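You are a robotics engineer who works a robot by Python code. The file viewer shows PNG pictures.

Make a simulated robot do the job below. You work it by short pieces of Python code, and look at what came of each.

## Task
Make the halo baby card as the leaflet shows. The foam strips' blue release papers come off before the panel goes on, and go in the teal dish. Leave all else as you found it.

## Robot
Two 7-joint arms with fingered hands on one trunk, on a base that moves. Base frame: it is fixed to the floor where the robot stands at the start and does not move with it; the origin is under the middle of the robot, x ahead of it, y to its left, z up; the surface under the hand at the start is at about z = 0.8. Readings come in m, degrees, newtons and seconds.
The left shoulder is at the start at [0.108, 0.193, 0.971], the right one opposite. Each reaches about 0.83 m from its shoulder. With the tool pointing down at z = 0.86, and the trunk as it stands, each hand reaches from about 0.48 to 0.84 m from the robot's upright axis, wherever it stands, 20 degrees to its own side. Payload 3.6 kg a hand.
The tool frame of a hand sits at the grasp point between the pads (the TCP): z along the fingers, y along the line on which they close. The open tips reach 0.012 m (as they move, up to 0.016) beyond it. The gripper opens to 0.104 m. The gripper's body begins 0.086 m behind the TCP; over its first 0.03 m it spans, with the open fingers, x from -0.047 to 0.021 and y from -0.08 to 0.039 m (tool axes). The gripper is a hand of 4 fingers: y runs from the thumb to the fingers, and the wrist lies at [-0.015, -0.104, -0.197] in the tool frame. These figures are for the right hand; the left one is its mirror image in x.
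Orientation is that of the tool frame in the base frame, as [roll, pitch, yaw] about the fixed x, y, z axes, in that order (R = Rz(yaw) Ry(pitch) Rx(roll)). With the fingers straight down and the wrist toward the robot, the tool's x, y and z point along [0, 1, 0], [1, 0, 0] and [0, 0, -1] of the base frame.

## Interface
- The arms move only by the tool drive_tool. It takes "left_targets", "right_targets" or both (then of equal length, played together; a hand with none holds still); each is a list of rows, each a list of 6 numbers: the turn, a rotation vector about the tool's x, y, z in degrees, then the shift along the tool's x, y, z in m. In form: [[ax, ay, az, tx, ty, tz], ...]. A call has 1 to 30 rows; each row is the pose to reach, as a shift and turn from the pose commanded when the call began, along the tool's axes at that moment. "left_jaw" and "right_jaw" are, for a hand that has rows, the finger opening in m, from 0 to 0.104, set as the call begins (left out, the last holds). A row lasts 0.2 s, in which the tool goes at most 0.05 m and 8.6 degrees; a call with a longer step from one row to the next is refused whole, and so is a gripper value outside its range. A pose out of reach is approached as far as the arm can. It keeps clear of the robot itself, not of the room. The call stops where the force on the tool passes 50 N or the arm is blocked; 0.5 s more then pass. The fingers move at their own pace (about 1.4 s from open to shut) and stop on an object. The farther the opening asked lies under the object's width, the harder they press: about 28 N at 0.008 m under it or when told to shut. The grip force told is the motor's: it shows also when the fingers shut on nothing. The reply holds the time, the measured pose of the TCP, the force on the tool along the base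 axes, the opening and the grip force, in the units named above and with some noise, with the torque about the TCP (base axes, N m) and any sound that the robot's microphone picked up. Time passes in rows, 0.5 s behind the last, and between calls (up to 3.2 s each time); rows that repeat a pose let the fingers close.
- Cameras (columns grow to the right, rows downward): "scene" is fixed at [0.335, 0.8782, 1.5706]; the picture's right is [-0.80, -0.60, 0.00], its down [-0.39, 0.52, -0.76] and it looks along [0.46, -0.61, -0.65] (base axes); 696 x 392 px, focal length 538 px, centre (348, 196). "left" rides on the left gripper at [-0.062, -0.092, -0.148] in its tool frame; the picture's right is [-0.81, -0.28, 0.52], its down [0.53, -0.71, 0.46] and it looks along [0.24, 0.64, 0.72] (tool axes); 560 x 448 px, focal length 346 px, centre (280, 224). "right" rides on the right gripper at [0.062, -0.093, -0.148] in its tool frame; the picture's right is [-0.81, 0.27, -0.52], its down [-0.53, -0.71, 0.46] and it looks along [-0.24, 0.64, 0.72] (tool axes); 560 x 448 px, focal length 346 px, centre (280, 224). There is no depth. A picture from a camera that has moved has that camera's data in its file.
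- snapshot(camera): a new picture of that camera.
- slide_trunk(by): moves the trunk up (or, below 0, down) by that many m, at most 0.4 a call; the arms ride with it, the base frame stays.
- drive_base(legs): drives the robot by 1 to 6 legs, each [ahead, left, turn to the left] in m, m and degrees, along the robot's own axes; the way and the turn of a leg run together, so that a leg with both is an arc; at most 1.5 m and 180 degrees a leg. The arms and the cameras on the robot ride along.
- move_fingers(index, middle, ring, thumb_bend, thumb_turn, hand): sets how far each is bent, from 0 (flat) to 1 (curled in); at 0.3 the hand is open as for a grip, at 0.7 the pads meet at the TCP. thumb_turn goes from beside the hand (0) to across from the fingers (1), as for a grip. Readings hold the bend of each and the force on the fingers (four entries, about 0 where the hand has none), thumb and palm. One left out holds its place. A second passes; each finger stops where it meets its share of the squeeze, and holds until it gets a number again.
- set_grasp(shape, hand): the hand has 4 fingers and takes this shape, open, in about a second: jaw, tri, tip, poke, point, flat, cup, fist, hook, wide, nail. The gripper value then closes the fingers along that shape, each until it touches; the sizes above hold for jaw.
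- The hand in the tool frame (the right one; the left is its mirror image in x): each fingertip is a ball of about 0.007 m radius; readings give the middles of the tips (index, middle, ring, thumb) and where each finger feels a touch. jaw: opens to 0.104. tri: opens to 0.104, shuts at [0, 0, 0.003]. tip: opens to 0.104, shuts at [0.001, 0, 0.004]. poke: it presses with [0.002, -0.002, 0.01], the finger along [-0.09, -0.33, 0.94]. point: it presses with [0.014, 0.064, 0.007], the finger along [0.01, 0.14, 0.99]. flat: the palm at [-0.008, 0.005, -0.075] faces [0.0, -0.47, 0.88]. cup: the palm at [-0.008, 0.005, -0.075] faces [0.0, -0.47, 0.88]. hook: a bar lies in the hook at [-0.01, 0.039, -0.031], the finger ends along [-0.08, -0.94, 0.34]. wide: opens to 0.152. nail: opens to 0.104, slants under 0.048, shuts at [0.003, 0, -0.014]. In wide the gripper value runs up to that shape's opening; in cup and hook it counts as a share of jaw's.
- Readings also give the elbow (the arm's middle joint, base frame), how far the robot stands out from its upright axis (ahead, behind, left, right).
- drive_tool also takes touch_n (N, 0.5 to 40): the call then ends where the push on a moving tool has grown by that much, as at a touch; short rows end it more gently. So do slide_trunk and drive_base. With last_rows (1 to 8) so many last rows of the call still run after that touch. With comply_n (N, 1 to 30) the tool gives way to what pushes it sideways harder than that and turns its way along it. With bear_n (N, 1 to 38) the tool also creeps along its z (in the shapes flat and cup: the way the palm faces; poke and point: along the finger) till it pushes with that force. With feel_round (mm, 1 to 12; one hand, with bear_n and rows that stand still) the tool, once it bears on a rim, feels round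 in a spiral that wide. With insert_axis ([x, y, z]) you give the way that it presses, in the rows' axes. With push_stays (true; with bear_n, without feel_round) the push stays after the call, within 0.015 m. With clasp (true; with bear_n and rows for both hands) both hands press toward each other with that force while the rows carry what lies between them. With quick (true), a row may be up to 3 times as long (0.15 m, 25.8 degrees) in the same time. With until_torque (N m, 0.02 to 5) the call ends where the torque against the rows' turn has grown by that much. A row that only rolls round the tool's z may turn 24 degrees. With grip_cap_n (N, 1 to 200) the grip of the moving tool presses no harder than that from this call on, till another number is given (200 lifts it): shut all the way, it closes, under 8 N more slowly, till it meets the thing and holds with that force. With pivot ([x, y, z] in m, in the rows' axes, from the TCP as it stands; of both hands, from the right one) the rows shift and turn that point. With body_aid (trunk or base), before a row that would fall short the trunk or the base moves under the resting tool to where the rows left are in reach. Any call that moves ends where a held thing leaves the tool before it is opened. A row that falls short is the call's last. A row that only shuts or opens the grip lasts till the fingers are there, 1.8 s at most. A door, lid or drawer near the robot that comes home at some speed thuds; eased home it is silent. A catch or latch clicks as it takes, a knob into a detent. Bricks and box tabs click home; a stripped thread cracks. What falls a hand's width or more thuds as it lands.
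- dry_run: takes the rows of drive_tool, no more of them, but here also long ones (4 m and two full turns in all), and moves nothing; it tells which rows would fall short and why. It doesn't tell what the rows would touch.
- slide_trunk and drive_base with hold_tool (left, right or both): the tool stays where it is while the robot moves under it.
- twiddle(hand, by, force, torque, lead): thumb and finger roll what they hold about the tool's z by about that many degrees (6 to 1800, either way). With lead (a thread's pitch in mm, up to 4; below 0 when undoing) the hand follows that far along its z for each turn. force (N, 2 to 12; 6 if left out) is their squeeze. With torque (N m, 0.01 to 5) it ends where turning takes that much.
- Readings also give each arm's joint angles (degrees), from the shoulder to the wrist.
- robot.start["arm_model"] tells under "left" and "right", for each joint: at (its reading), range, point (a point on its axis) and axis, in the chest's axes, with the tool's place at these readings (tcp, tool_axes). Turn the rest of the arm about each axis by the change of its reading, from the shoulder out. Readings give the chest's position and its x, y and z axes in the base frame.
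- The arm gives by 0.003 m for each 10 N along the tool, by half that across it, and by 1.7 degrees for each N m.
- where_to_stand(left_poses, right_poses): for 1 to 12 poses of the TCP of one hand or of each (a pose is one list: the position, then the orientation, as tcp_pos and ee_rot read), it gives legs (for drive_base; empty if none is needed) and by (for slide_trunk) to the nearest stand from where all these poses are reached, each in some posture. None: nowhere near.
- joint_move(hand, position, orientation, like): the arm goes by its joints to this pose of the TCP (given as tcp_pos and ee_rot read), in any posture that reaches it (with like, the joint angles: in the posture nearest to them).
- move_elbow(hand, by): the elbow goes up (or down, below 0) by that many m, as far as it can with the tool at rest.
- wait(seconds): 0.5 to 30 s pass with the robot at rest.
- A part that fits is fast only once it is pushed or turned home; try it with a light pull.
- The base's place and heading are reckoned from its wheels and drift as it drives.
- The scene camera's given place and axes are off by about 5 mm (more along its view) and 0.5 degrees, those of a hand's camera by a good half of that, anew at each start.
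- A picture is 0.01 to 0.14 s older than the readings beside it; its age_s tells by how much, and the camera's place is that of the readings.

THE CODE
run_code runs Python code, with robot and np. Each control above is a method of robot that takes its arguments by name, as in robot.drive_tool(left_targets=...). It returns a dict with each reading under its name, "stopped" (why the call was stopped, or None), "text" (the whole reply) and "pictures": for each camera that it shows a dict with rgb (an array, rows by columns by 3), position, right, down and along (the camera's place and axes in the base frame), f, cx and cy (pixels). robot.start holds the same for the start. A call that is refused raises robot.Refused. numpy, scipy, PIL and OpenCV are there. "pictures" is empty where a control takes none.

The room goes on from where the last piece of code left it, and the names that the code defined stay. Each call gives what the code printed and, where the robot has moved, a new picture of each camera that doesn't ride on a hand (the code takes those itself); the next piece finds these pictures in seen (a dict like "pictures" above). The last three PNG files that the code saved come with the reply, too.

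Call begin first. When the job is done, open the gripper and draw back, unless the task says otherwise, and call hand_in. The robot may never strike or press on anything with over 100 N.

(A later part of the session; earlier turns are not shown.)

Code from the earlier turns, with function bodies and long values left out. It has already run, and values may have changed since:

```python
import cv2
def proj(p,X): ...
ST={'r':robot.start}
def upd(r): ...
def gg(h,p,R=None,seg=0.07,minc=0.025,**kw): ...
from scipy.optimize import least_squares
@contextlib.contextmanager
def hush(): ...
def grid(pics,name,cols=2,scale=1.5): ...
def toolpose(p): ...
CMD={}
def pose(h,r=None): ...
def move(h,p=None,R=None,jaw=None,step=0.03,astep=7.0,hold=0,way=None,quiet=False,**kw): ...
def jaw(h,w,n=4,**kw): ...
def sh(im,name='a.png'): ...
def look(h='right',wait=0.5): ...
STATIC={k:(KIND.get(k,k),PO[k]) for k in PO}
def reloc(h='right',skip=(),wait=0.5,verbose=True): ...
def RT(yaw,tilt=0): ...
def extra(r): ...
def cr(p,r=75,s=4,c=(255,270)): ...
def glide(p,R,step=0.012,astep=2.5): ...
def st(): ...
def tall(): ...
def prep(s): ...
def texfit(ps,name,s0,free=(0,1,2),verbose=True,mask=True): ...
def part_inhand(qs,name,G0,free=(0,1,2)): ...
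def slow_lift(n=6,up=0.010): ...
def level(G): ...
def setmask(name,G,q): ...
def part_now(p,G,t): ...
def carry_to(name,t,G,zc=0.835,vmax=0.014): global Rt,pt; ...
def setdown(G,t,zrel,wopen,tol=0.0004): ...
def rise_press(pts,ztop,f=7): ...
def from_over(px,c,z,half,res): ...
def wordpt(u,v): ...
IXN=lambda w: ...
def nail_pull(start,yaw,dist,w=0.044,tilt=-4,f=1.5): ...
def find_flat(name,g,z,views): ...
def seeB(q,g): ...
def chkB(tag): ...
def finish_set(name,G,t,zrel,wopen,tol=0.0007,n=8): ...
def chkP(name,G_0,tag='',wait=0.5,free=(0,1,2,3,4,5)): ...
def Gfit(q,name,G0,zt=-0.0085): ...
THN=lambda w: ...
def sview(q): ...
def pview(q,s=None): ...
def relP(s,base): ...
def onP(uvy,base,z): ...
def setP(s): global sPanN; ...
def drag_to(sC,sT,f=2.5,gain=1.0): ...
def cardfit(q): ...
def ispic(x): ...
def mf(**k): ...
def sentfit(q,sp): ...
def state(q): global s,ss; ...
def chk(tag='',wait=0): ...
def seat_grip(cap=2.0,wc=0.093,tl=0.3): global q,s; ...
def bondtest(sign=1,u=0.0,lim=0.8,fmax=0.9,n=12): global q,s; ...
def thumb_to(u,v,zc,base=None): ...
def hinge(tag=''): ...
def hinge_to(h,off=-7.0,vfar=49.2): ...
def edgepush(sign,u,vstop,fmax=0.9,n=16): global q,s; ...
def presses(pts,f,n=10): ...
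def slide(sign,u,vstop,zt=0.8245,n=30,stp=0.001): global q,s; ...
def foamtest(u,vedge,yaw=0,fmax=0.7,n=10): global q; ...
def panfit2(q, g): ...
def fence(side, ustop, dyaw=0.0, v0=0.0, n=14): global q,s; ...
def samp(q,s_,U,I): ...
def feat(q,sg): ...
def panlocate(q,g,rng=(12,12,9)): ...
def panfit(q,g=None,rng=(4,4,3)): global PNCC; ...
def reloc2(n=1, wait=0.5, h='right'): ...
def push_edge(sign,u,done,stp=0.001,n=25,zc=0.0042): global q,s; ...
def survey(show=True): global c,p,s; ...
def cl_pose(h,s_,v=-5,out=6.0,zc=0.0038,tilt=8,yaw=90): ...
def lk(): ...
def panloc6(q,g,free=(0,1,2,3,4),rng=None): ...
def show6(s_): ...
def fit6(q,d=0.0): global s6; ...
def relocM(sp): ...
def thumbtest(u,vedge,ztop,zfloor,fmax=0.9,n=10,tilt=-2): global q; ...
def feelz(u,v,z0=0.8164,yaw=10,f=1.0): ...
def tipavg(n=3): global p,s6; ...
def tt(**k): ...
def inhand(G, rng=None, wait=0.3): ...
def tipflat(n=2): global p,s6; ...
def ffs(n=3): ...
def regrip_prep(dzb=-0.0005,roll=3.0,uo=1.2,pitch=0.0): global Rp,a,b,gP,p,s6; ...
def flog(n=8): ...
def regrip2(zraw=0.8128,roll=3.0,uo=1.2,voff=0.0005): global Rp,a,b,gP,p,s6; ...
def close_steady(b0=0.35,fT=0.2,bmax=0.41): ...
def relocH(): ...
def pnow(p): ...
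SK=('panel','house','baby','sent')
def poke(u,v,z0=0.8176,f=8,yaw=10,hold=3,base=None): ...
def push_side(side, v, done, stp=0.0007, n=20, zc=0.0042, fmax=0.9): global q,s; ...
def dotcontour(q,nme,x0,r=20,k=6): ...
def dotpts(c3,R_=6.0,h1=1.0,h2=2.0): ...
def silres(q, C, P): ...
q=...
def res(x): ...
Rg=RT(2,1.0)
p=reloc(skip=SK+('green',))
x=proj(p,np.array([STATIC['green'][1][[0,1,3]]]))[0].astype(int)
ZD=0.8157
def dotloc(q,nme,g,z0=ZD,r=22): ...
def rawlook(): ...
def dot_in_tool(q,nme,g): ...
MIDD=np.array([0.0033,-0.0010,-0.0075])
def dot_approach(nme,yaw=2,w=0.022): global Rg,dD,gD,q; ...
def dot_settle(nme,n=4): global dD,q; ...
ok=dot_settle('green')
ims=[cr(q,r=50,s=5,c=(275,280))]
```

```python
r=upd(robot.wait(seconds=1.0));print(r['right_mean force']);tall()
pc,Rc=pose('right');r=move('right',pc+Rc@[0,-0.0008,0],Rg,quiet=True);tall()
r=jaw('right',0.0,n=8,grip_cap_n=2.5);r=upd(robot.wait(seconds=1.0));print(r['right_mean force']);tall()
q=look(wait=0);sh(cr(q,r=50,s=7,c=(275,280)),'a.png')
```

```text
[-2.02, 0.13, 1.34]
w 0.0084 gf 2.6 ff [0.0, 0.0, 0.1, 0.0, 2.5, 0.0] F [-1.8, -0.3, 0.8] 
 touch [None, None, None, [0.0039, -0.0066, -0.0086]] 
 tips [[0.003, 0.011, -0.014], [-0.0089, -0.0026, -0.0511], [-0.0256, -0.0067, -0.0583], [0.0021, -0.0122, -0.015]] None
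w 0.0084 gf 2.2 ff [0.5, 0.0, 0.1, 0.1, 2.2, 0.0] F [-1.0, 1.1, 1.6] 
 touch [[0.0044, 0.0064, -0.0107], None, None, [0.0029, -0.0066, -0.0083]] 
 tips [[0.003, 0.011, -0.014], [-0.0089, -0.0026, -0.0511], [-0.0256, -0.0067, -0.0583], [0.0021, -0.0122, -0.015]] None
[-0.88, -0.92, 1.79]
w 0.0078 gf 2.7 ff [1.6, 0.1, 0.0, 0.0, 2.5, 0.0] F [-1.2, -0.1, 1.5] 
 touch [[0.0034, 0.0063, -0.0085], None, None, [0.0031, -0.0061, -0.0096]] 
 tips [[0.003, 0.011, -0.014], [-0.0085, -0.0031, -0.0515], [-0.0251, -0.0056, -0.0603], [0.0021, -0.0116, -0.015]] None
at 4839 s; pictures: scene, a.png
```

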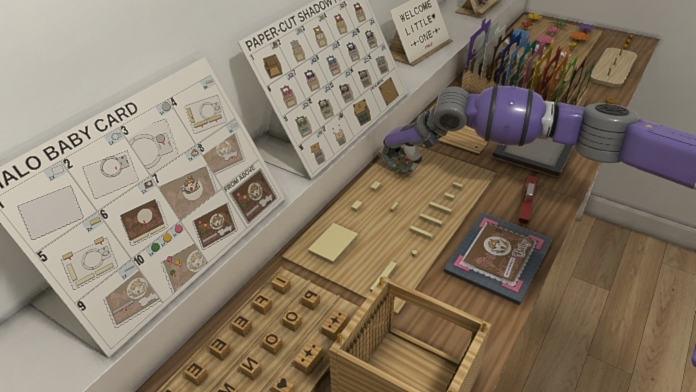

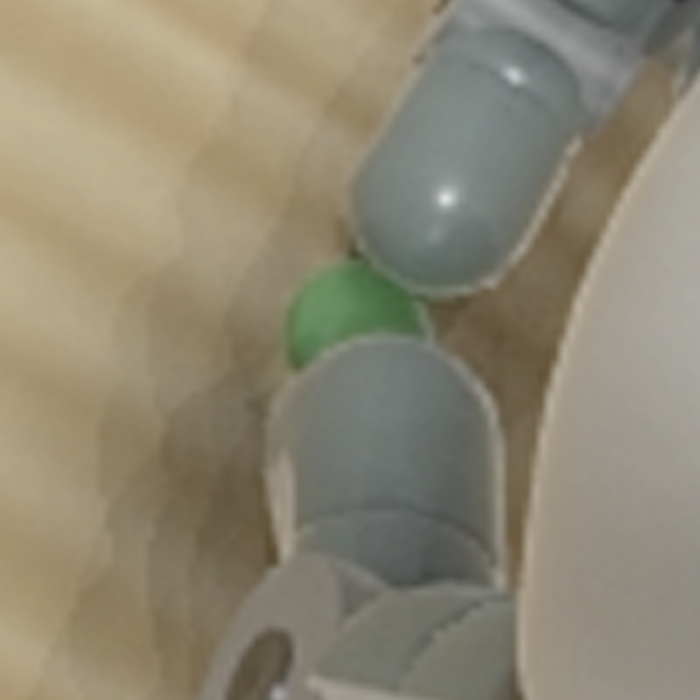

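```python
Rc=pose('right')[1]
for k in range(8):
    r=glide(pose('right')[0]+[0,0,0.0006],Rc);r=upd(robot.wait(seconds=0.5));print(r['right_tcp_pos'][2],r['right_mean force'],st(),r.get('right_touch'),extra(r)[1:])
    if r['right_mean force'][2]<-4: break
q=look(wait=0);sh(cr(q,r=50,s=7,c=(275,280)),'a.png')
```

```text
0.8081 [-1.29, 0.68, 1.09] (0.008, 2.7, 0.9, 2.4) [[0.0029, 0.0052, -0.0077], None, None, [0.0037, -0.0061, -0.0086]] []
0.8082 [-1.21, 0.01, 0.48] (0.0081, 2.1, 1.1, 1.9) [[0.004, 0.0058, -0.0089], None, None, [0.0049, -0.0061, -0.008]] []
0.8098 [-0.43, -0.17, -0.58] (0.008, 2.5, 0.8, 1.3) [[0.0042, 0.0054, -0.0083], None, None, [0.004, -0.0061, -0.0064]] []
0.8096 [-0.9, -0.5, 0.06] (0.0074, 2.5, 0.0, 1.2) [None, None, None, [0.0042, -0.0065, -0.0064]] []
0.8095 [-1.41, -0.11, -0.15] (0.0074, 2.4, 0.2, 1.3) [None, None, None, [0.004, -0.0056, -0.0064]] []
0.8119 [0.66, 0.34, 0.94] (0.0017, 2.0, 0.0, 0.9) [None, None, None, [0.0028, -0.0006, -0.0084]] []
right pos [0.8405, 0.0157, 0.8136] rot [179.1, 0.1, 92.4] F [-0.1, 0.8, -0.4] w 0.0003 gf 1.9 ff [0.1, 0.0, 0.1, 0.0, 0.0, 0.0] el [0.4572, -0.0824, 1.0157] stop stopped in row 1 (right hand): the held thing left the tool; the commanded pose is now the measured one
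0.8131 [0.19, 0.43, 1.57] (0.0002, 2.3, 2.7, 0.0) [[0.0047, 0.0, -0.0099], None, None, None] []
0.8127 [0.35, 0.4, 1.14] (0.0002, 2.6, 0.1, 0.0) None []
at 4848 s; pictures: scene, a.png
```

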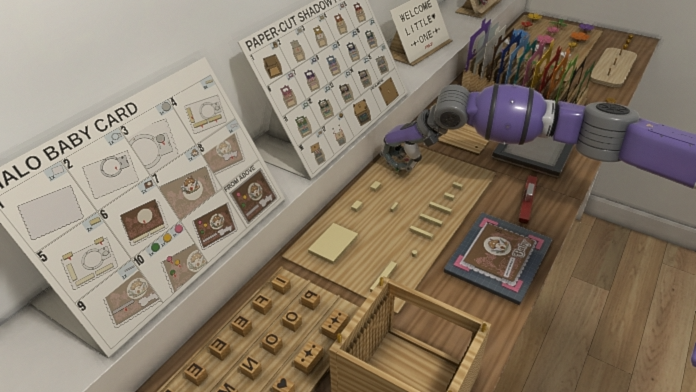

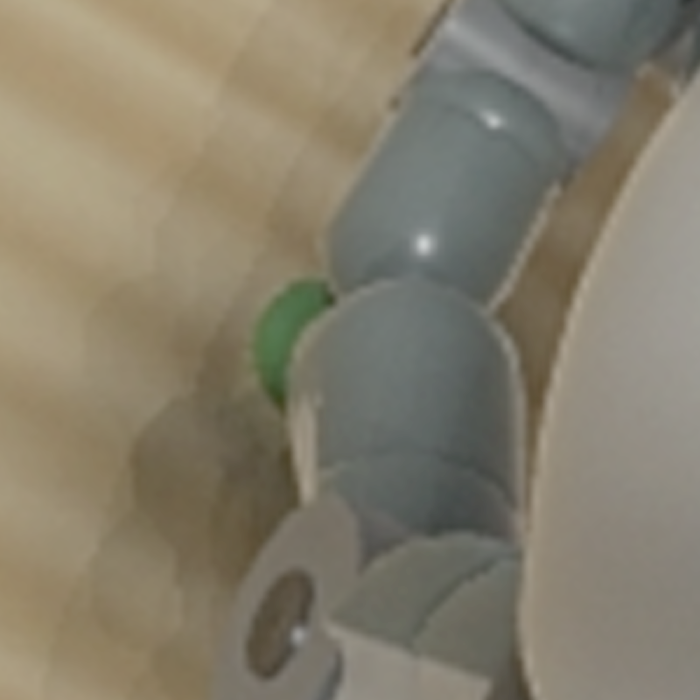

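```python
pc,Rc=pose('right');move('right',pc+[0,0,0.025],Rg,step=0.005,quiet=True)
jaw('right',0.022,n=6,grip_cap_n=200)
with hush(): assert gg('right',[0.838,-0.012,0.84],Rg,seg=0.1)
q=rawlook();dot_in_tool(q,'green',dD);ims=[cr(q,r=50,s=5,c=(230,280))]
dot_approach('yellow',yaw=0)
ok=dot_settle('yellow');ims.append(cr(q,r=50,s=5,c=(275,280)))
if ok:
    for w in (0.015,0.011,0.008,0.004):
        r=jaw('right',w,n=6,grip_cap_n=2);r=upd(robot.wait(seconds=0.5));print(w,st(),r['right_mean force'],r.get('right_touch'));ims.append(cr(look(wait=0),r=50,s=5,c=(275,280)))
        if min(r['right_finger forces'][0],r['right_finger forces'][4])>0.8: break
grid(ims,'a.png',3,1)
```

```text
green [0.8426 0.0139 0.8157] e 0.33 bottom centre in tool [26.3  5.1 24.1]
yellow [ 0.8494 -0.0774  0.8157] e 0.27 bottom centre in tool [21.5  5.6 26. ]
yellow [ 0.8489 -0.0755  0.8157] e 0.18 bottom centre in tool [ 5.  -2.3 -6.4]
w 0.022 gf 0.0 ff [0.1, 0.0, 0.1, 0.0, 0.0, 0.1] F [0.4, 0.0, 0.3] 
 touch None 
 tips [[0.0029, 0.0193, -0.0136], [-0.0084, -0.0041, -0.0472], [-0.0246, -0.0071, -0.0552], [0.0017, -0.0194, -0.0152]] None
yellow [ 0.8489 -0.0756  0.8157] e 0.23 bottom centre in tool [ 5.  -2.3 -6.3]
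yellow [ 0.8477 -0.0769  0.8157] e 0.32 bottom centre in tool [ 4.  -1.6 -7.6]
0.015 (0.0161, 0.1, 0.1, 0.1) [-0.33, 0.12, -0.12] None
0.011 (0.0118, 0.0, 0.0, 0.6) [-0.42, 0.06, -0.16] [None, None, None, [0.0043, -0.0079, -0.0102]]
0.008 (0.0093, 0.0, 0.0, 3.0) [-2.39, -0.83, 1.46] [None, None, None, [0.0035, -0.0071, -0.0092]]
0.004 (0.0083, 2.2, 0.0, 2.0) [-1.32, 0.21, 0.58] [None, None, None, [0.0036, -0.008, -0.0088]]
at 4876 s; pictures: scene, a.png
```

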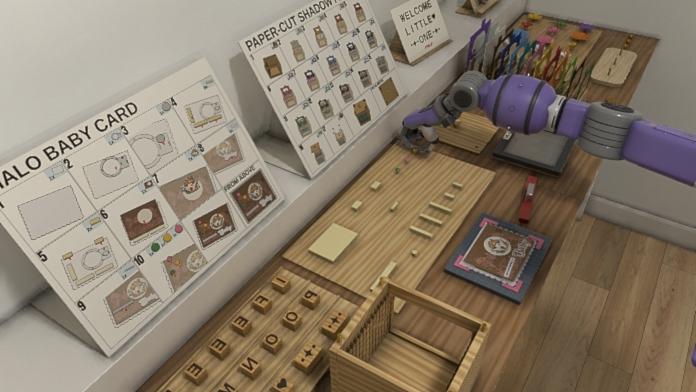

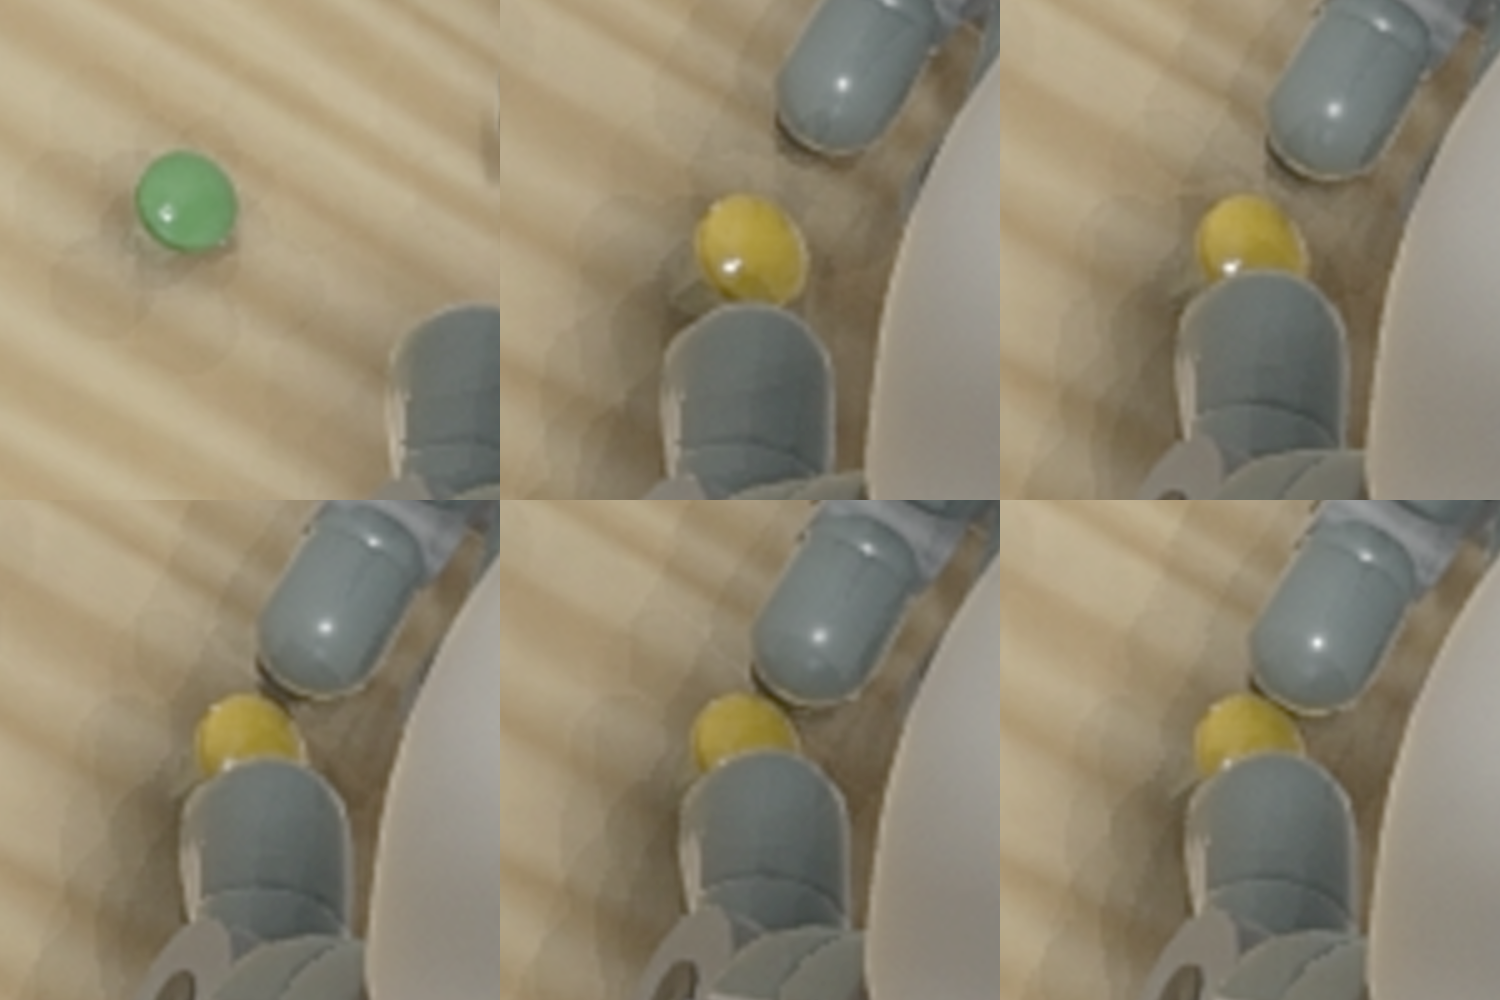

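```python
jaw('right',0.019,n=6,grip_cap_n=200)
MID0=MIDD.copy();MIDD=np.array([0.0030,-0.0002,-0.0130])
ok=dot_settle('yellow',5);ims=[cr(q,r=50,s=5,c=(275,280))]
if ok:
    for w in (0.013,0.009,0.003):
        r=jaw('right',w,n=6,grip_cap_n=4);r=upd(robot.wait(seconds=0.5));print(w,st(),r['right_mean force'],r.get('right_touch'),extra(r)[1:])
    ims.append(cr(look(wait=0),r=50,s=5,c=(275,280)))
grid(ims,'a.png',2,1)
```

```text
yellow [ 0.8478 -0.0762  0.8157] e 0.27 bottom centre in tool [ 4.1 -1.8 -8.3]
yellow [ 0.8498 -0.0765  0.8157] e 0.31 bottom centre in tool [  3.1  -0.5 -11.4]
yellow [ 0.8482 -0.0761  0.8157] e 1.23 bottom centre in tool [  2.6  -0.8 -14.4]
yellow [ 0.8479 -0.0768  0.8157] e 1.00 bottom centre in tool [  2.2   0.1 -12.4]
yellow [ 0.8477 -0.0761  0.8157] e 1.20 bottom centre in tool [  2.9  -0.2 -12.4]
0.013 (0.0126, 0.0, 0.0, 0.0) [0.02, -0.02, 0.26] None []
0.009 (0.0086, 0.9, 1.4, 1.6) [0.02, -0.31, 0.68] [[0.0048, 0.0065, -0.0134], None, None, [0.0026, -0.006, -0.0137]] []
0.003 (0.0083, 3.8, 3.1, 3.1) [0.25, -0.76, 0.92] [[0.0045, 0.0059, -0.0136], None, None, [0.0047, -0.0057, -0.0151]] []
at 4890 s; pictures: scene, a.png
```

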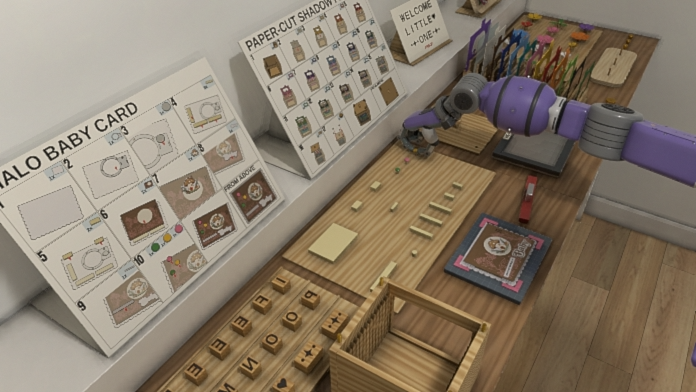

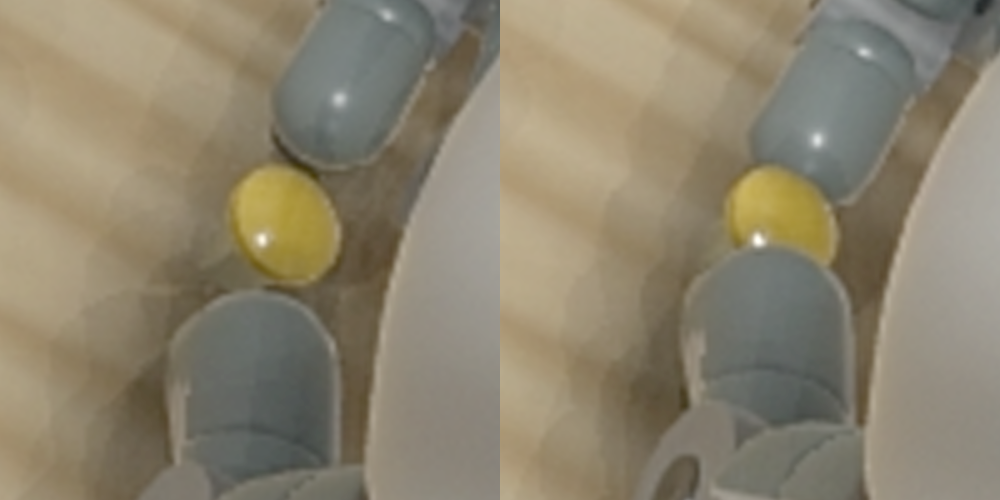

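```python
Rc=pose('right')[1];z0_=ST['r']['right_tcp_pos'][2]
for k in range(7):
    r=glide(pose('right')[0]+[0,0,0.0006],Rc);r=upd(robot.wait(seconds=0.5));print(r['right_tcp_pos'][2],r['right_mean force'],st(),r.get('right_touch'),extra(r)[1:])
    if r['right_mean force'][2]<-6 or r['right_tcp_pos'][2]>z0_+0.003: break
q=look(wait=0);sh(cr(q,r=50,s=7,c=(275,280)),'a.png')
```

```text
0.803 [-0.68, 0.56, 0.67] (0.008, 3.8, 2.5, 3.7) [[0.0044, 0.0056, -0.0137], None, None, [0.0041, -0.0064, -0.0134]] []
0.8032 [-0.64, 0.39, 0.02] (0.0079, 4.6, 2.8, 3.4) [[0.0036, 0.0054, -0.0141], None, None, [0.0041, -0.0059, -0.014]] []
0.8047 [-0.12, 0.14, -1.23] (0.0078, 3.8, 2.6, 3.2) [[0.0033, 0.0053, -0.0132], None, None, [0.0047, -0.0058, -0.0132]] []
0.8047 [-1.16, 0.92, -0.94] (0.0078, 4.1, 2.6, 3.2) [[0.0035, 0.0047, -0.013], None, None, [0.0042, -0.0058, -0.0127]] []
0.8047 [-1.1, 0.19, -0.79] (0.0078, 3.7, 2.6, 3.4) [[0.0039, 0.0047, -0.0132], None, None, [0.004, -0.0054, -0.0128]] []
0.805 [-0.39, 0.45, -0.86] (0.0078, 3.3, 2.3, 2.9) [[0.0043, 0.0057, -0.0119], None, None, [0.0046, -0.0061, -0.0128]] []
0.8075 [0.27, -1.57, 1.61] (0.0078, 4.2, 3.5, 3.6) [[0.0045, 0.0042, -0.0099], None, None, [0.0036, -0.006, -0.01]] []
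at 4897 s; pictures: scene, a.png
```

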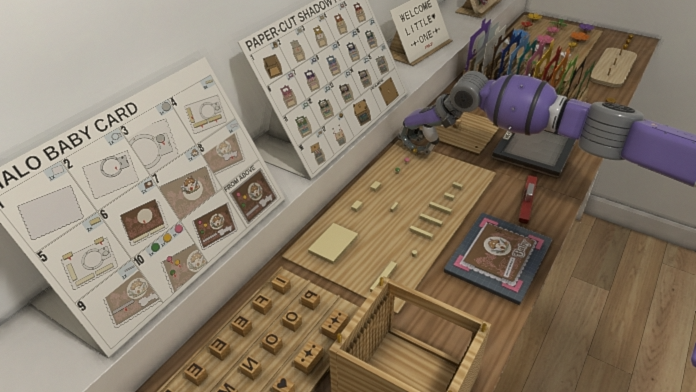

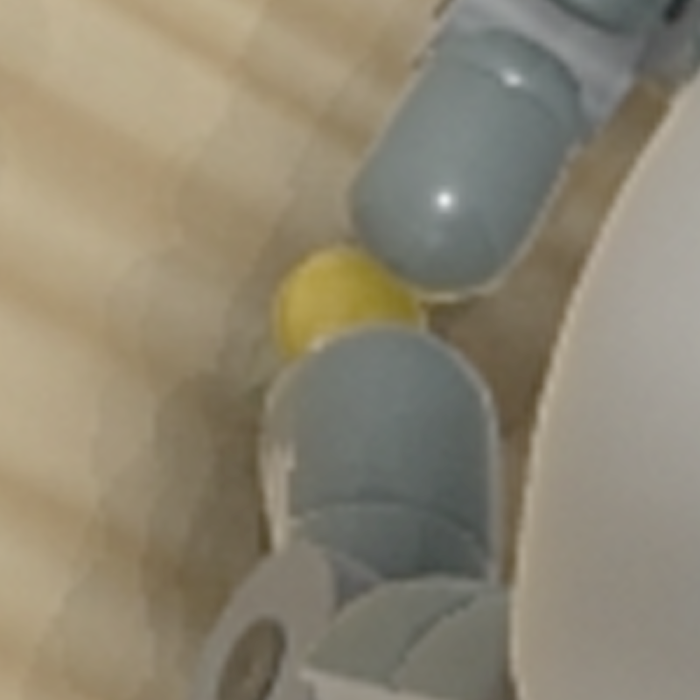

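```python
jaw('right',0.019,n=6,grip_cap_n=200)
def dot_level(nme,zb,n=5):
    # height by the arm's reading, place by the picture
    global q
    for k in range(n):
        q=rawlook();pc,Rc=pose('right');d,t=dot_in_tool(q,nme,dD);e=np.r_[t[:2]-MIDD[:2],0];dz=(ZD+zb)-pc[2]
        if np.abs(e).max()<0.0008 and abs(dz)<0.0005: return True
        r=move('right',pc+Rc@(e*0.6)+[0,0,0.85*dz],Rg,step=0.001,quiet=True)
        if max(r['right_finger forces'])>0.5: print('touch',r.get('right_touch'));return False
    return np.abs(e).max()<0.0012 and abs(dz)<0.0009
ok=dot_level('yellow',-0.0138);print(ok,ST['r']['right_tcp_pos']);ims=[cr(q,r=50,s=5,c=(275,280))]
if ok:
    for w,cap in ((0.011,4),(0.004,4),(0.0,14)):
        r=jaw('right',w,n=6,grip_cap_n=cap);r=upd(robot.wait(seconds=0.5));print(w,st(),r['right_mean force'],r.get('right_touch'),extra(r)[1:])
    ims.append(cr(look(wait=0),r=50,s=5,c=(275,280)))
    Rc=pose('right')[1];z0_=ST['r']['right_tcp_pos'][2]
    for k in range(4):
        r=glide(pose('right')[0]+[0,0,0.001],Rc);print(r['right_tcp_pos'][2],r['right_force'],st(),r.get('right_touch'),extra(r)[1:])
        if r['right_force'][2]<-12 or r['right_tcp_pos'][2]>z0_+0.003: break
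    ims.append(cr(look(wait=0),r=50,s=5,c=(275,280)))
grid(ims,'a.png',3,1)
```

```text
yellow [ 0.8486 -0.0762  0.8157] e 0.45 bottom centre in tool [ 4.4 -0.3 -9.4]
yellow [ 0.8489 -0.0772  0.8157] e 0.42 bottom centre in tool [  2.7   0.4 -11.4]
yellow [ 0.8489 -0.0768  0.8157] e 1.27 bottom centre in tool [  1.6  -0.1 -13.5]
yellow [ 0.8461 -0.0764  0.8157] e 0.91 bottom centre in tool [  3.   -1.4 -15.5]
yellow [ 0.8476 -0.0763  0.8157] e 0.37 bottom centre in tool [  3.6  -0.4 -13.5]
True [0.8482, -0.0717, 0.8028]
0.011 (0.0123, 0.1, 0.1, 0.8) [-1.04, -0.35, 0.26] [None, None, None, [0.0042, -0.007, -0.0146]] []
0.004 (0.0101, 4.0, 0.7, 2.8) [-2.12, -0.33, -0.08] [[0.0043, 0.005, -0.0141], None, None, [0.0045, -0.0065, -0.0158]] []
0.0 (0.0076, 13.5, 9.4, 12.0) [-2.28, -1.76, -0.29] [[0.0049, 0.0051, -0.0152], None, None, [0.0035, -0.0069, -0.0154]] []
0.8039 [1.0, -0.1, 0.1] (0.0073, 14.0, 11.4, 11.2) [[0.0055, 0.0053, -0.0139], None, None, [0.0041, -0.0051, -0.0149]] []
at 4912 s; pictures: scene, a.png
```

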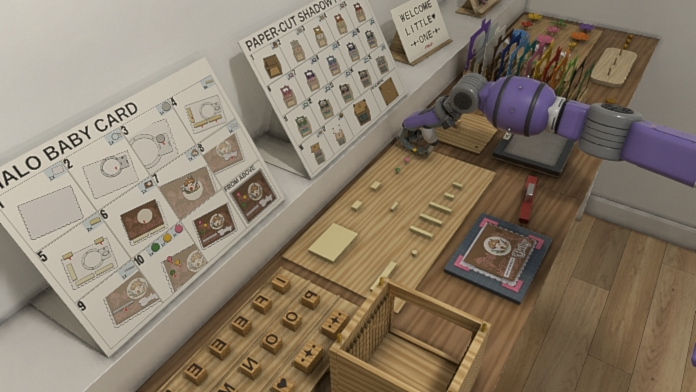

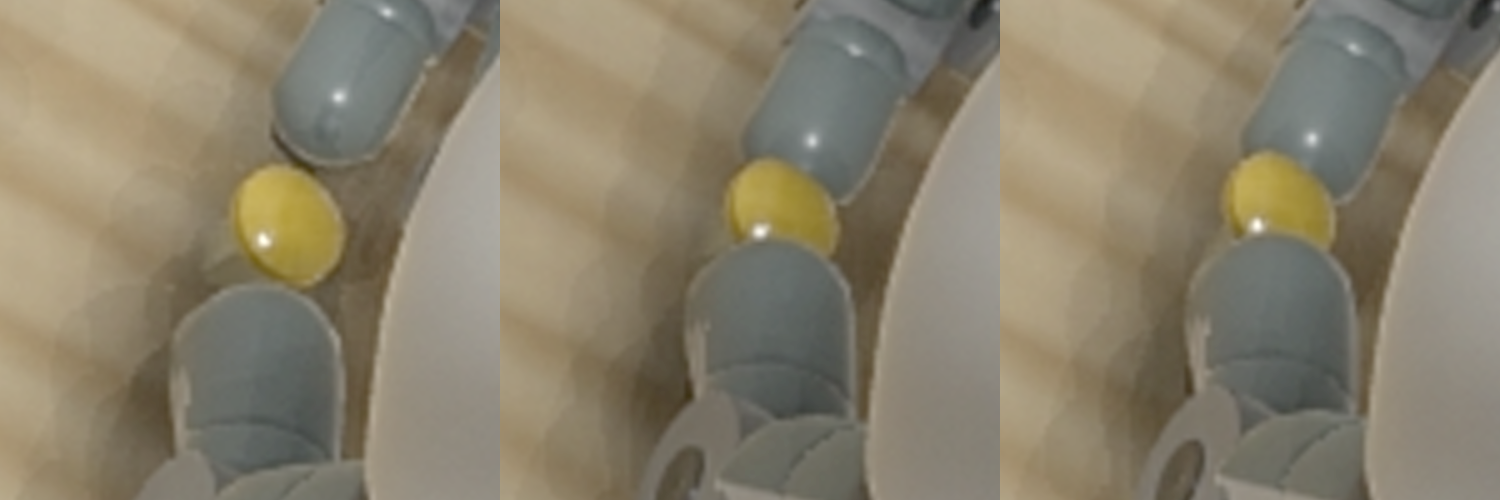

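```python
r=jaw('right',0.0,n=3,grip_cap_n=3);print(st(),r.get('right_touch'),z0_)
r=glide(pose('right')[0]+[0,0,0.004],Rc,step=0.001);r=upd(robot.wait(seconds=0.5));print(r['right_tcp_pos'][2],r['right_mean force'],st(),r.get('right_touch'),extra(r)[1:])
q=look(wait=0);sh(cr(q,r=50,s=7,c=(275,280)),'a.png')
```

```text
(0.0085, 3.6, 2.9, 2.9) [[0.0039, 0.0062, -0.0141], None, None, [0.0038, -0.0048, -0.0145]] 0.8008
0.8091 [0.03, -0.08, 0.42] (0.0086, 2.8, 2.0, 1.9) [[0.0039, 0.0058, -0.014], None, None, [0.0041, -0.0054, -0.0155]] []
at 4915 s; pictures: scene, a.png
```

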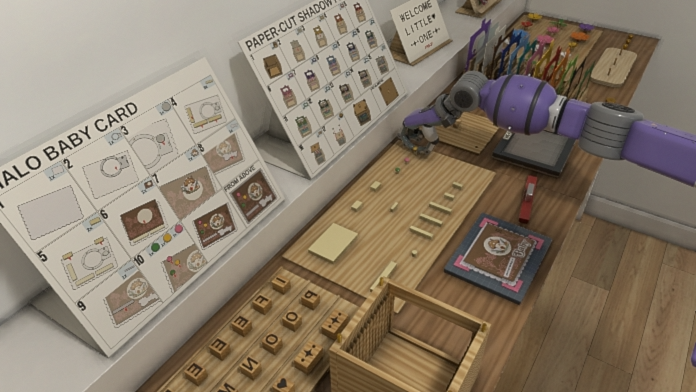

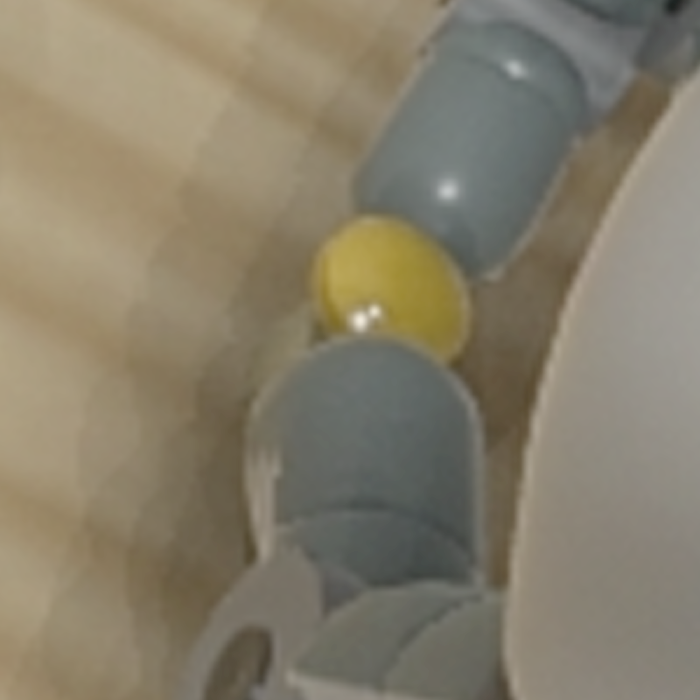

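```python
def dot_held(q,nme,zb):
    # place of the held dot in the tool frame, its bottom taken at tool z = zb
    a_,A=toolpose(q);g=a_+A@[0.0035,0,zb];d,e=dotloc(q,nme,g,z0=g[2],r=17);t=A.T@(d-a_);print('held',(t*1000).round(1),'e %.2f'%e,'at',d.round(4));return d,t
q=rawlook();d,t=dot_held(q,'yellow',-0.0132)
PEG={'yellow':np.array([0.8484,-0.0763])}
pc,Rc=pose('right');xy=pc[:2]+(PEG['yellow']-d[:2])
for z in np.arange(0.806,0.7995,-0.0007):
    r=move('right',np.r_[xy,z],Rg,quiet=True);r=upd(robot.wait(seconds=0.5));print('%.4f'%z,r['right_tcp_pos'],r['right_mean force'],st())
    if r['right_mean force'][2]>0.6: break
q=rawlook();d,t=dot_held(q,'yellow',-0.0132);sh(cr(q,r=50,s=7,c=(275,280)),'a.png')
```

```text
held [  4.5   0.1 -13.2] e 0.23 at [ 0.8476 -0.0771  0.8214]
0.8060 [0.8487, -0.0723, 0.8051] [0.12, 0.0, 0.06] (0.0093, 3.1, 2.5, 2.6)
0.8053 [0.8482, -0.0717, 0.8052] [0.38, -0.18, 0.19] (0.0093, 2.7, 2.7, 2.6)
0.8046 [0.848, -0.0731, 0.8039] [-0.05, -0.1, 0.16] (0.0093, 3.0, 2.6, 2.6)
0.8039 [0.848, -0.0731, 0.8039] [-0.14, -0.09, -0.27] (0.0093, 2.6, 2.7, 2.6)
0.8032 [0.8482, -0.0724, 0.802] [0.12, 0.07, 0.11] (0.0093, 3.0, 2.5, 2.5)
0.8025 [0.8482, -0.0726, 0.802] [0.1, 0.17, 0.12] (0.0093, 2.5, 2.5, 2.6)
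0.8018 [0.8471, -0.0729, 0.8025] [-0.39, -0.58, 0.56] (0.0094, 2.8, 2.5, 2.8)
0.8011 [0.8479, -0.073, 0.801] [0.1, -0.68, 1.56] (0.0095, 2.9, 2.8, 3.0)
held [  4.    1.4 -13.2] e 0.33 at [ 0.8524 -0.0744  0.8143]
at 4923 s; pictures: scene, a.png
```

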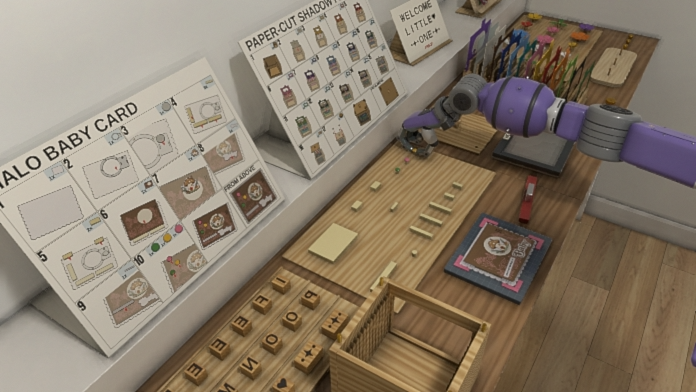

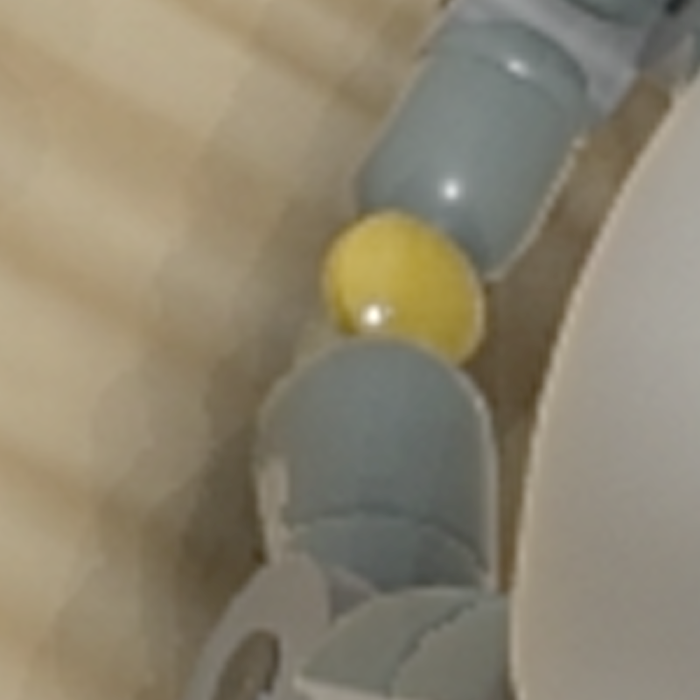

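```python
pc,Rc=pose('right');r=jaw('right',0.017,n=7,grip_cap_n=200);print(st());q=rawlook();ims=[cr(q,r=50,s=5,c=(275,280))]
dD=np.r_[PEG['yellow'],ZD];MIDD=np.array([0.0033,-0.0002,-0.0068])
ok=dot_level('yellow',-0.0069,n=6);print(ok,ST['r']['right_tcp_pos']);ims.append(cr(q,r=50,s=5,c=(275,280)))
if ok:
    for w in (0.012,0.009,0.004):
        r=jaw('right',w,n=6,grip_cap_n=2);r=upd(robot.wait(seconds=0.5));print(w,st(),r['right_mean force'],r.get('right_touch'))
    ims.append(cr(look(wait=0),r=50,s=5,c=(275,280)))
grid(ims,'a.png',3,1)
```

```text
(0.0159, 0.1, 0.0, 0.0)
yellow [ 0.8511 -0.0741  0.8157] e 0.40 bottom centre in tool [  4.3   0.  -15.1]
yellow [ 0.8499 -0.0742  0.8157] e 0.44 bottom centre in tool [ 2.9  0.  -8.5]
yellow [ 0.8493 -0.0749  0.8157] e 0.33 bottom centre in tool [ 3.7  0.9 -7.3]
yellow [ 0.849  -0.0753  0.8157] e 0.21 bottom centre in tool [ 2.9  0.1 -7.4]
yellow [ 0.8508 -0.0754  0.8157] e 0.21 bottom centre in tool [ 3.5  0.  -5.6]
yellow [ 0.8508 -0.0754  0.8157] e 0.25 bottom centre in tool [ 3.6  0.1 -5.7]
False [0.8498, -0.0709, 0.8089]
at 4934 s; pictures: scene, a.png
```

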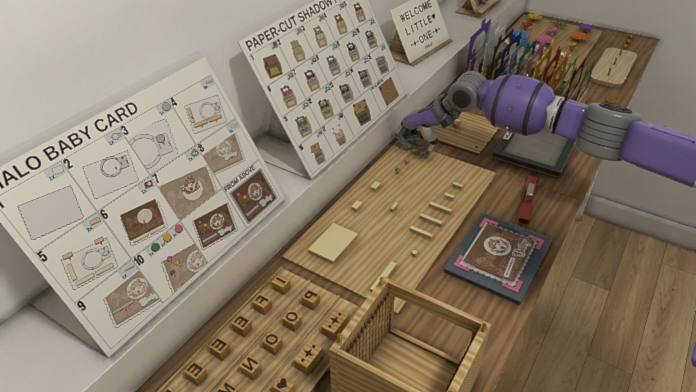

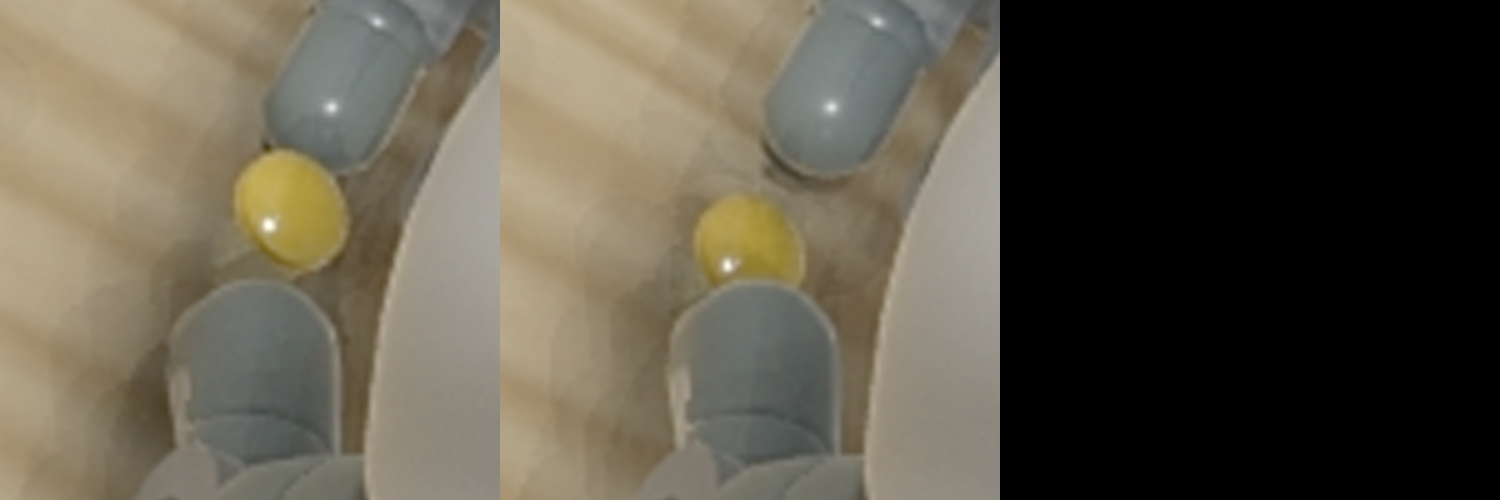

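```python
q=rawlook();d,t=dot_in_tool(q,'yellow',dD);ims=[cr(q,r=50,s=5,c=(275,280))]
for w in (0.012,0.009,0.004):
    r=jaw('right',w,n=6,grip_cap_n=2);r=upd(robot.wait(seconds=0.5));print(w,st(),r['right_mean force'],r.get('right_touch'));ims.append(cr(look(wait=0),r=50,s=5,c=(275,280)))
if min(r['right_finger forces'][0],r['right_finger forces'][4])>0.4 and r['right_grip_width']>0.004:
    r=glide(pose('right')[0]+[0,0,0.004],Rg,step=0.001);r=upd(robot.wait(seconds=0.5));print(r['right_tcp_pos'],st(),r['right_mean force'],r.get('right_touch'));ims.append(cr(look(wait=0),r=50,s=5,c=(275,280)))
grid(ims,'a.png',3,1)
```

```text
yellow [ 0.8511 -0.0756  0.8157] e 0.28 bottom centre in tool [ 2.5  0.2 -5.7]
0.012 (0.0116, 0.1, 0.0, 0.1) [0.14, -0.21, 0.21] None
0.009 (0.0099, 0.0, 0.1, 2.5) [-1.77, -0.14, 1.94] [None, None, None, [0.0032, -0.007, -0.0097]]
0.004 (0.0089, 2.1, 0.3, 1.8) [-1.01, 0.13, 1.38] [[0.0039, 0.0054, -0.01], None, None, [0.0024, -0.0071, -0.0101]]
at 4940 s; pictures: scene, a.png
```

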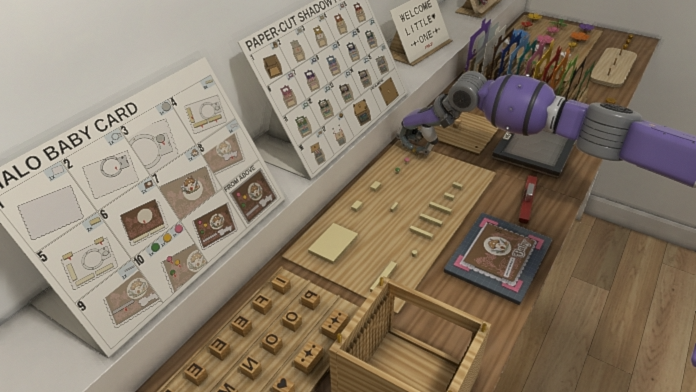

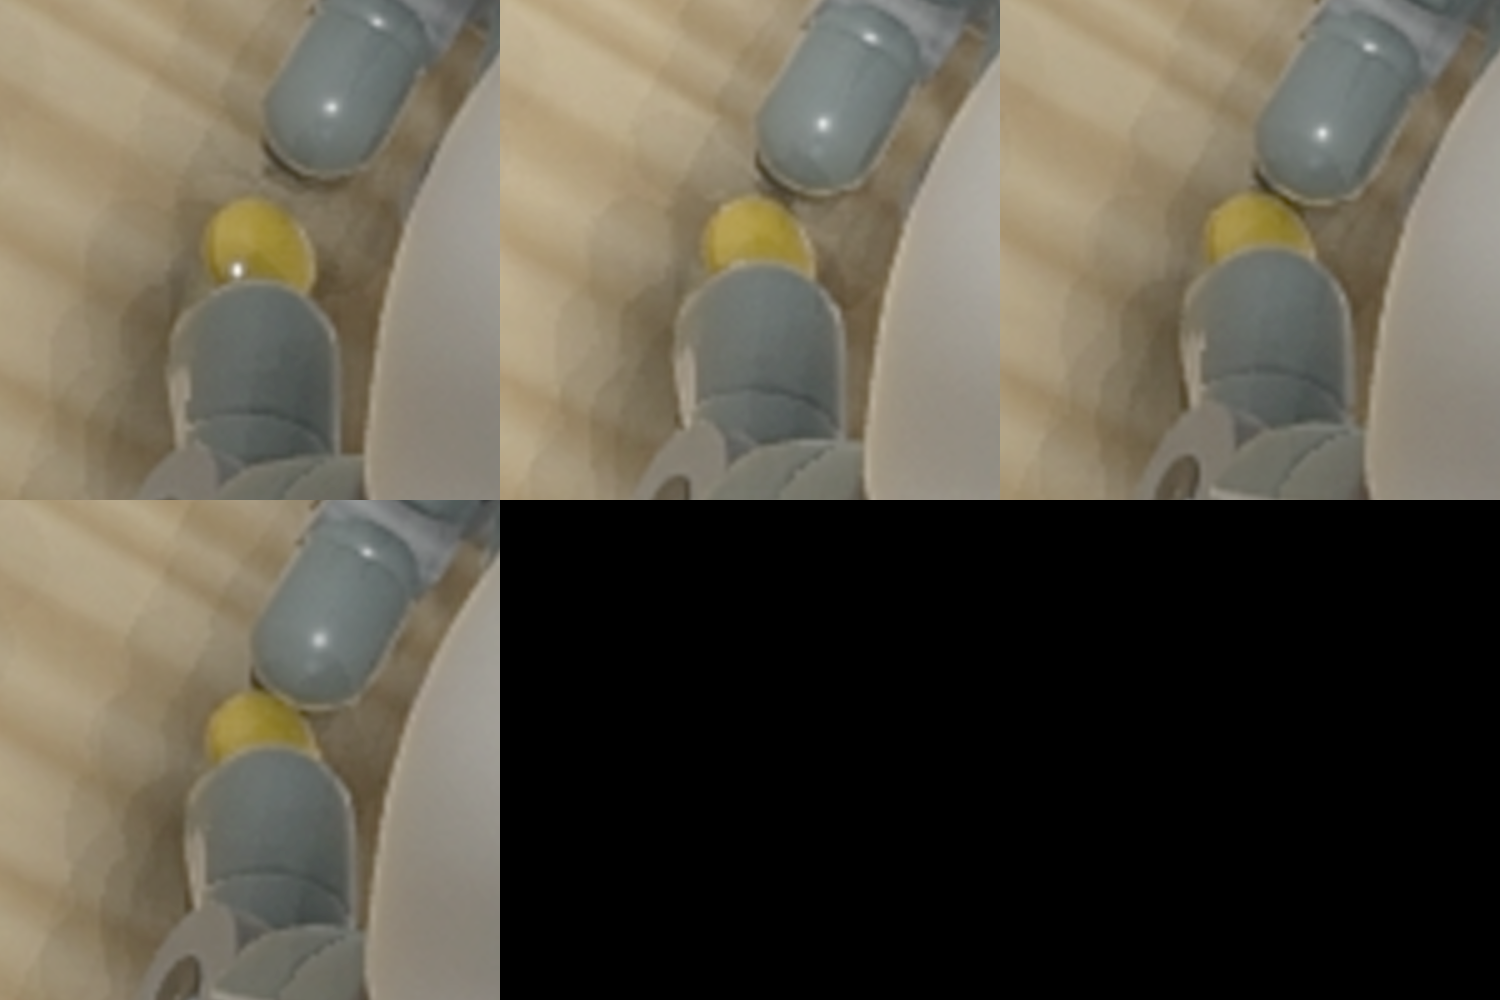

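```python
pc,Rc=pose('right');r=move('right',pc+Rc@[0,-0.0005,0]+[0,0,0.0006],Rg,quiet=True);r=jaw('right',0.002,n=4,grip_cap_n=2.5);print(st(),r['right_mean force'],r.get('right_touch'));ims=[cr(look(wait=0),r=50,s=5,c=(275,280))]
for k in range(3):
    r=glide(pose('right')[0]+[0,0,0.001],Rg,step=0.001);print(r['right_tcp_pos'],st(),r['right_force'],r.get('right_touch'));ims.append(cr(look(wait=0),r=50,s=5,c=(275,280)))
    if r['right_grip_width']<0.004: break
grid(ims,'a.png',2,1)
```

```text
(0.0077, 2.3, 0.9, 2.0) [-0.74, 0.13, 0.62] [[0.0031, 0.0047, -0.0087], None, None, [0.0031, -0.0057, -0.0091]]
[0.8483, -0.0715, 0.8092] (0.0078, 2.6, 0.9, 1.2) [-0.2, 0.3, -0.6] [[0.0022, 0.0047, -0.0082], None, None, [0.0034, -0.0061, -0.0081]]
[0.8479, -0.0727, 0.8097] (0.0077, 2.7, 0.8, 1.2) [-0.2, 0.7, -0.8] [[0.0031, 0.0051, -0.0082], None, None, [0.0024, -0.0062, -0.0082]]
[0.8493, -0.0711, 0.8117] (0.0072, 2.4, 0.4, 0.4) [0.4, 0.3, 0.4] [[0.0046, 0.0041, -0.0085], None, None, [0.0035, -0.0065, -0.0082]]
at 4943 s; pictures: scene, a.png
```

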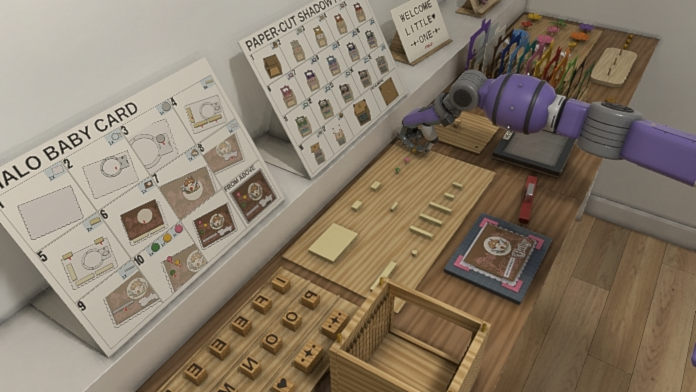

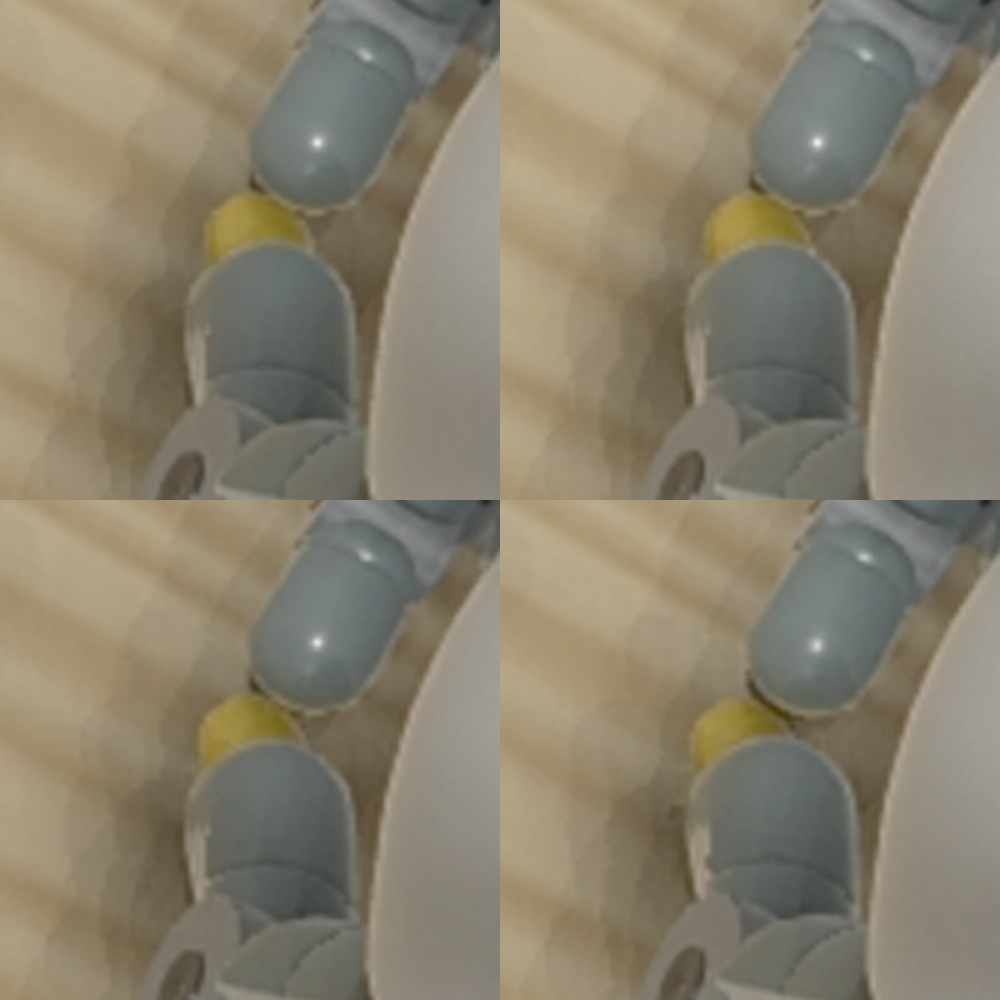

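```python
ims=[]
for k in range(2):
    r=glide(pose('right')[0]+[0,0,0.0018],Rg,step=0.001);print(r['right_tcp_pos'],st(),r['right_force'],r.get('right_touch'));ims.append(cr(look(wait=0.5),r=50,s=5,c=(275,280)))
grid(ims,'a.png',2,1)
```

```text
right pos [0.8477, -0.0708, 0.8139] rot [178.9, -0.3, 90.6] F [-0.8, -0.5, 0.1] w 0.0001 gf 2.6 ff [0.0, 0.0, 0.0, 0.1, 0.1, 0.1] el [0.4476, -0.0905, 1.0193] stop stopped in row 2 (right hand): the held thing left the tool; the commanded pose is now the measured one
[0.8492, -0.072, 0.8147] (0.0001, 2.5, 0.1, 0.0) [-0.6, 0.5, 0.3] None
[0.8503, -0.0717, 0.8155] (0.0001, 2.2, 0.1, 0.1) [0.2, 0.2, 0.2] None
at 4947 s; pictures: scene, a.png
```

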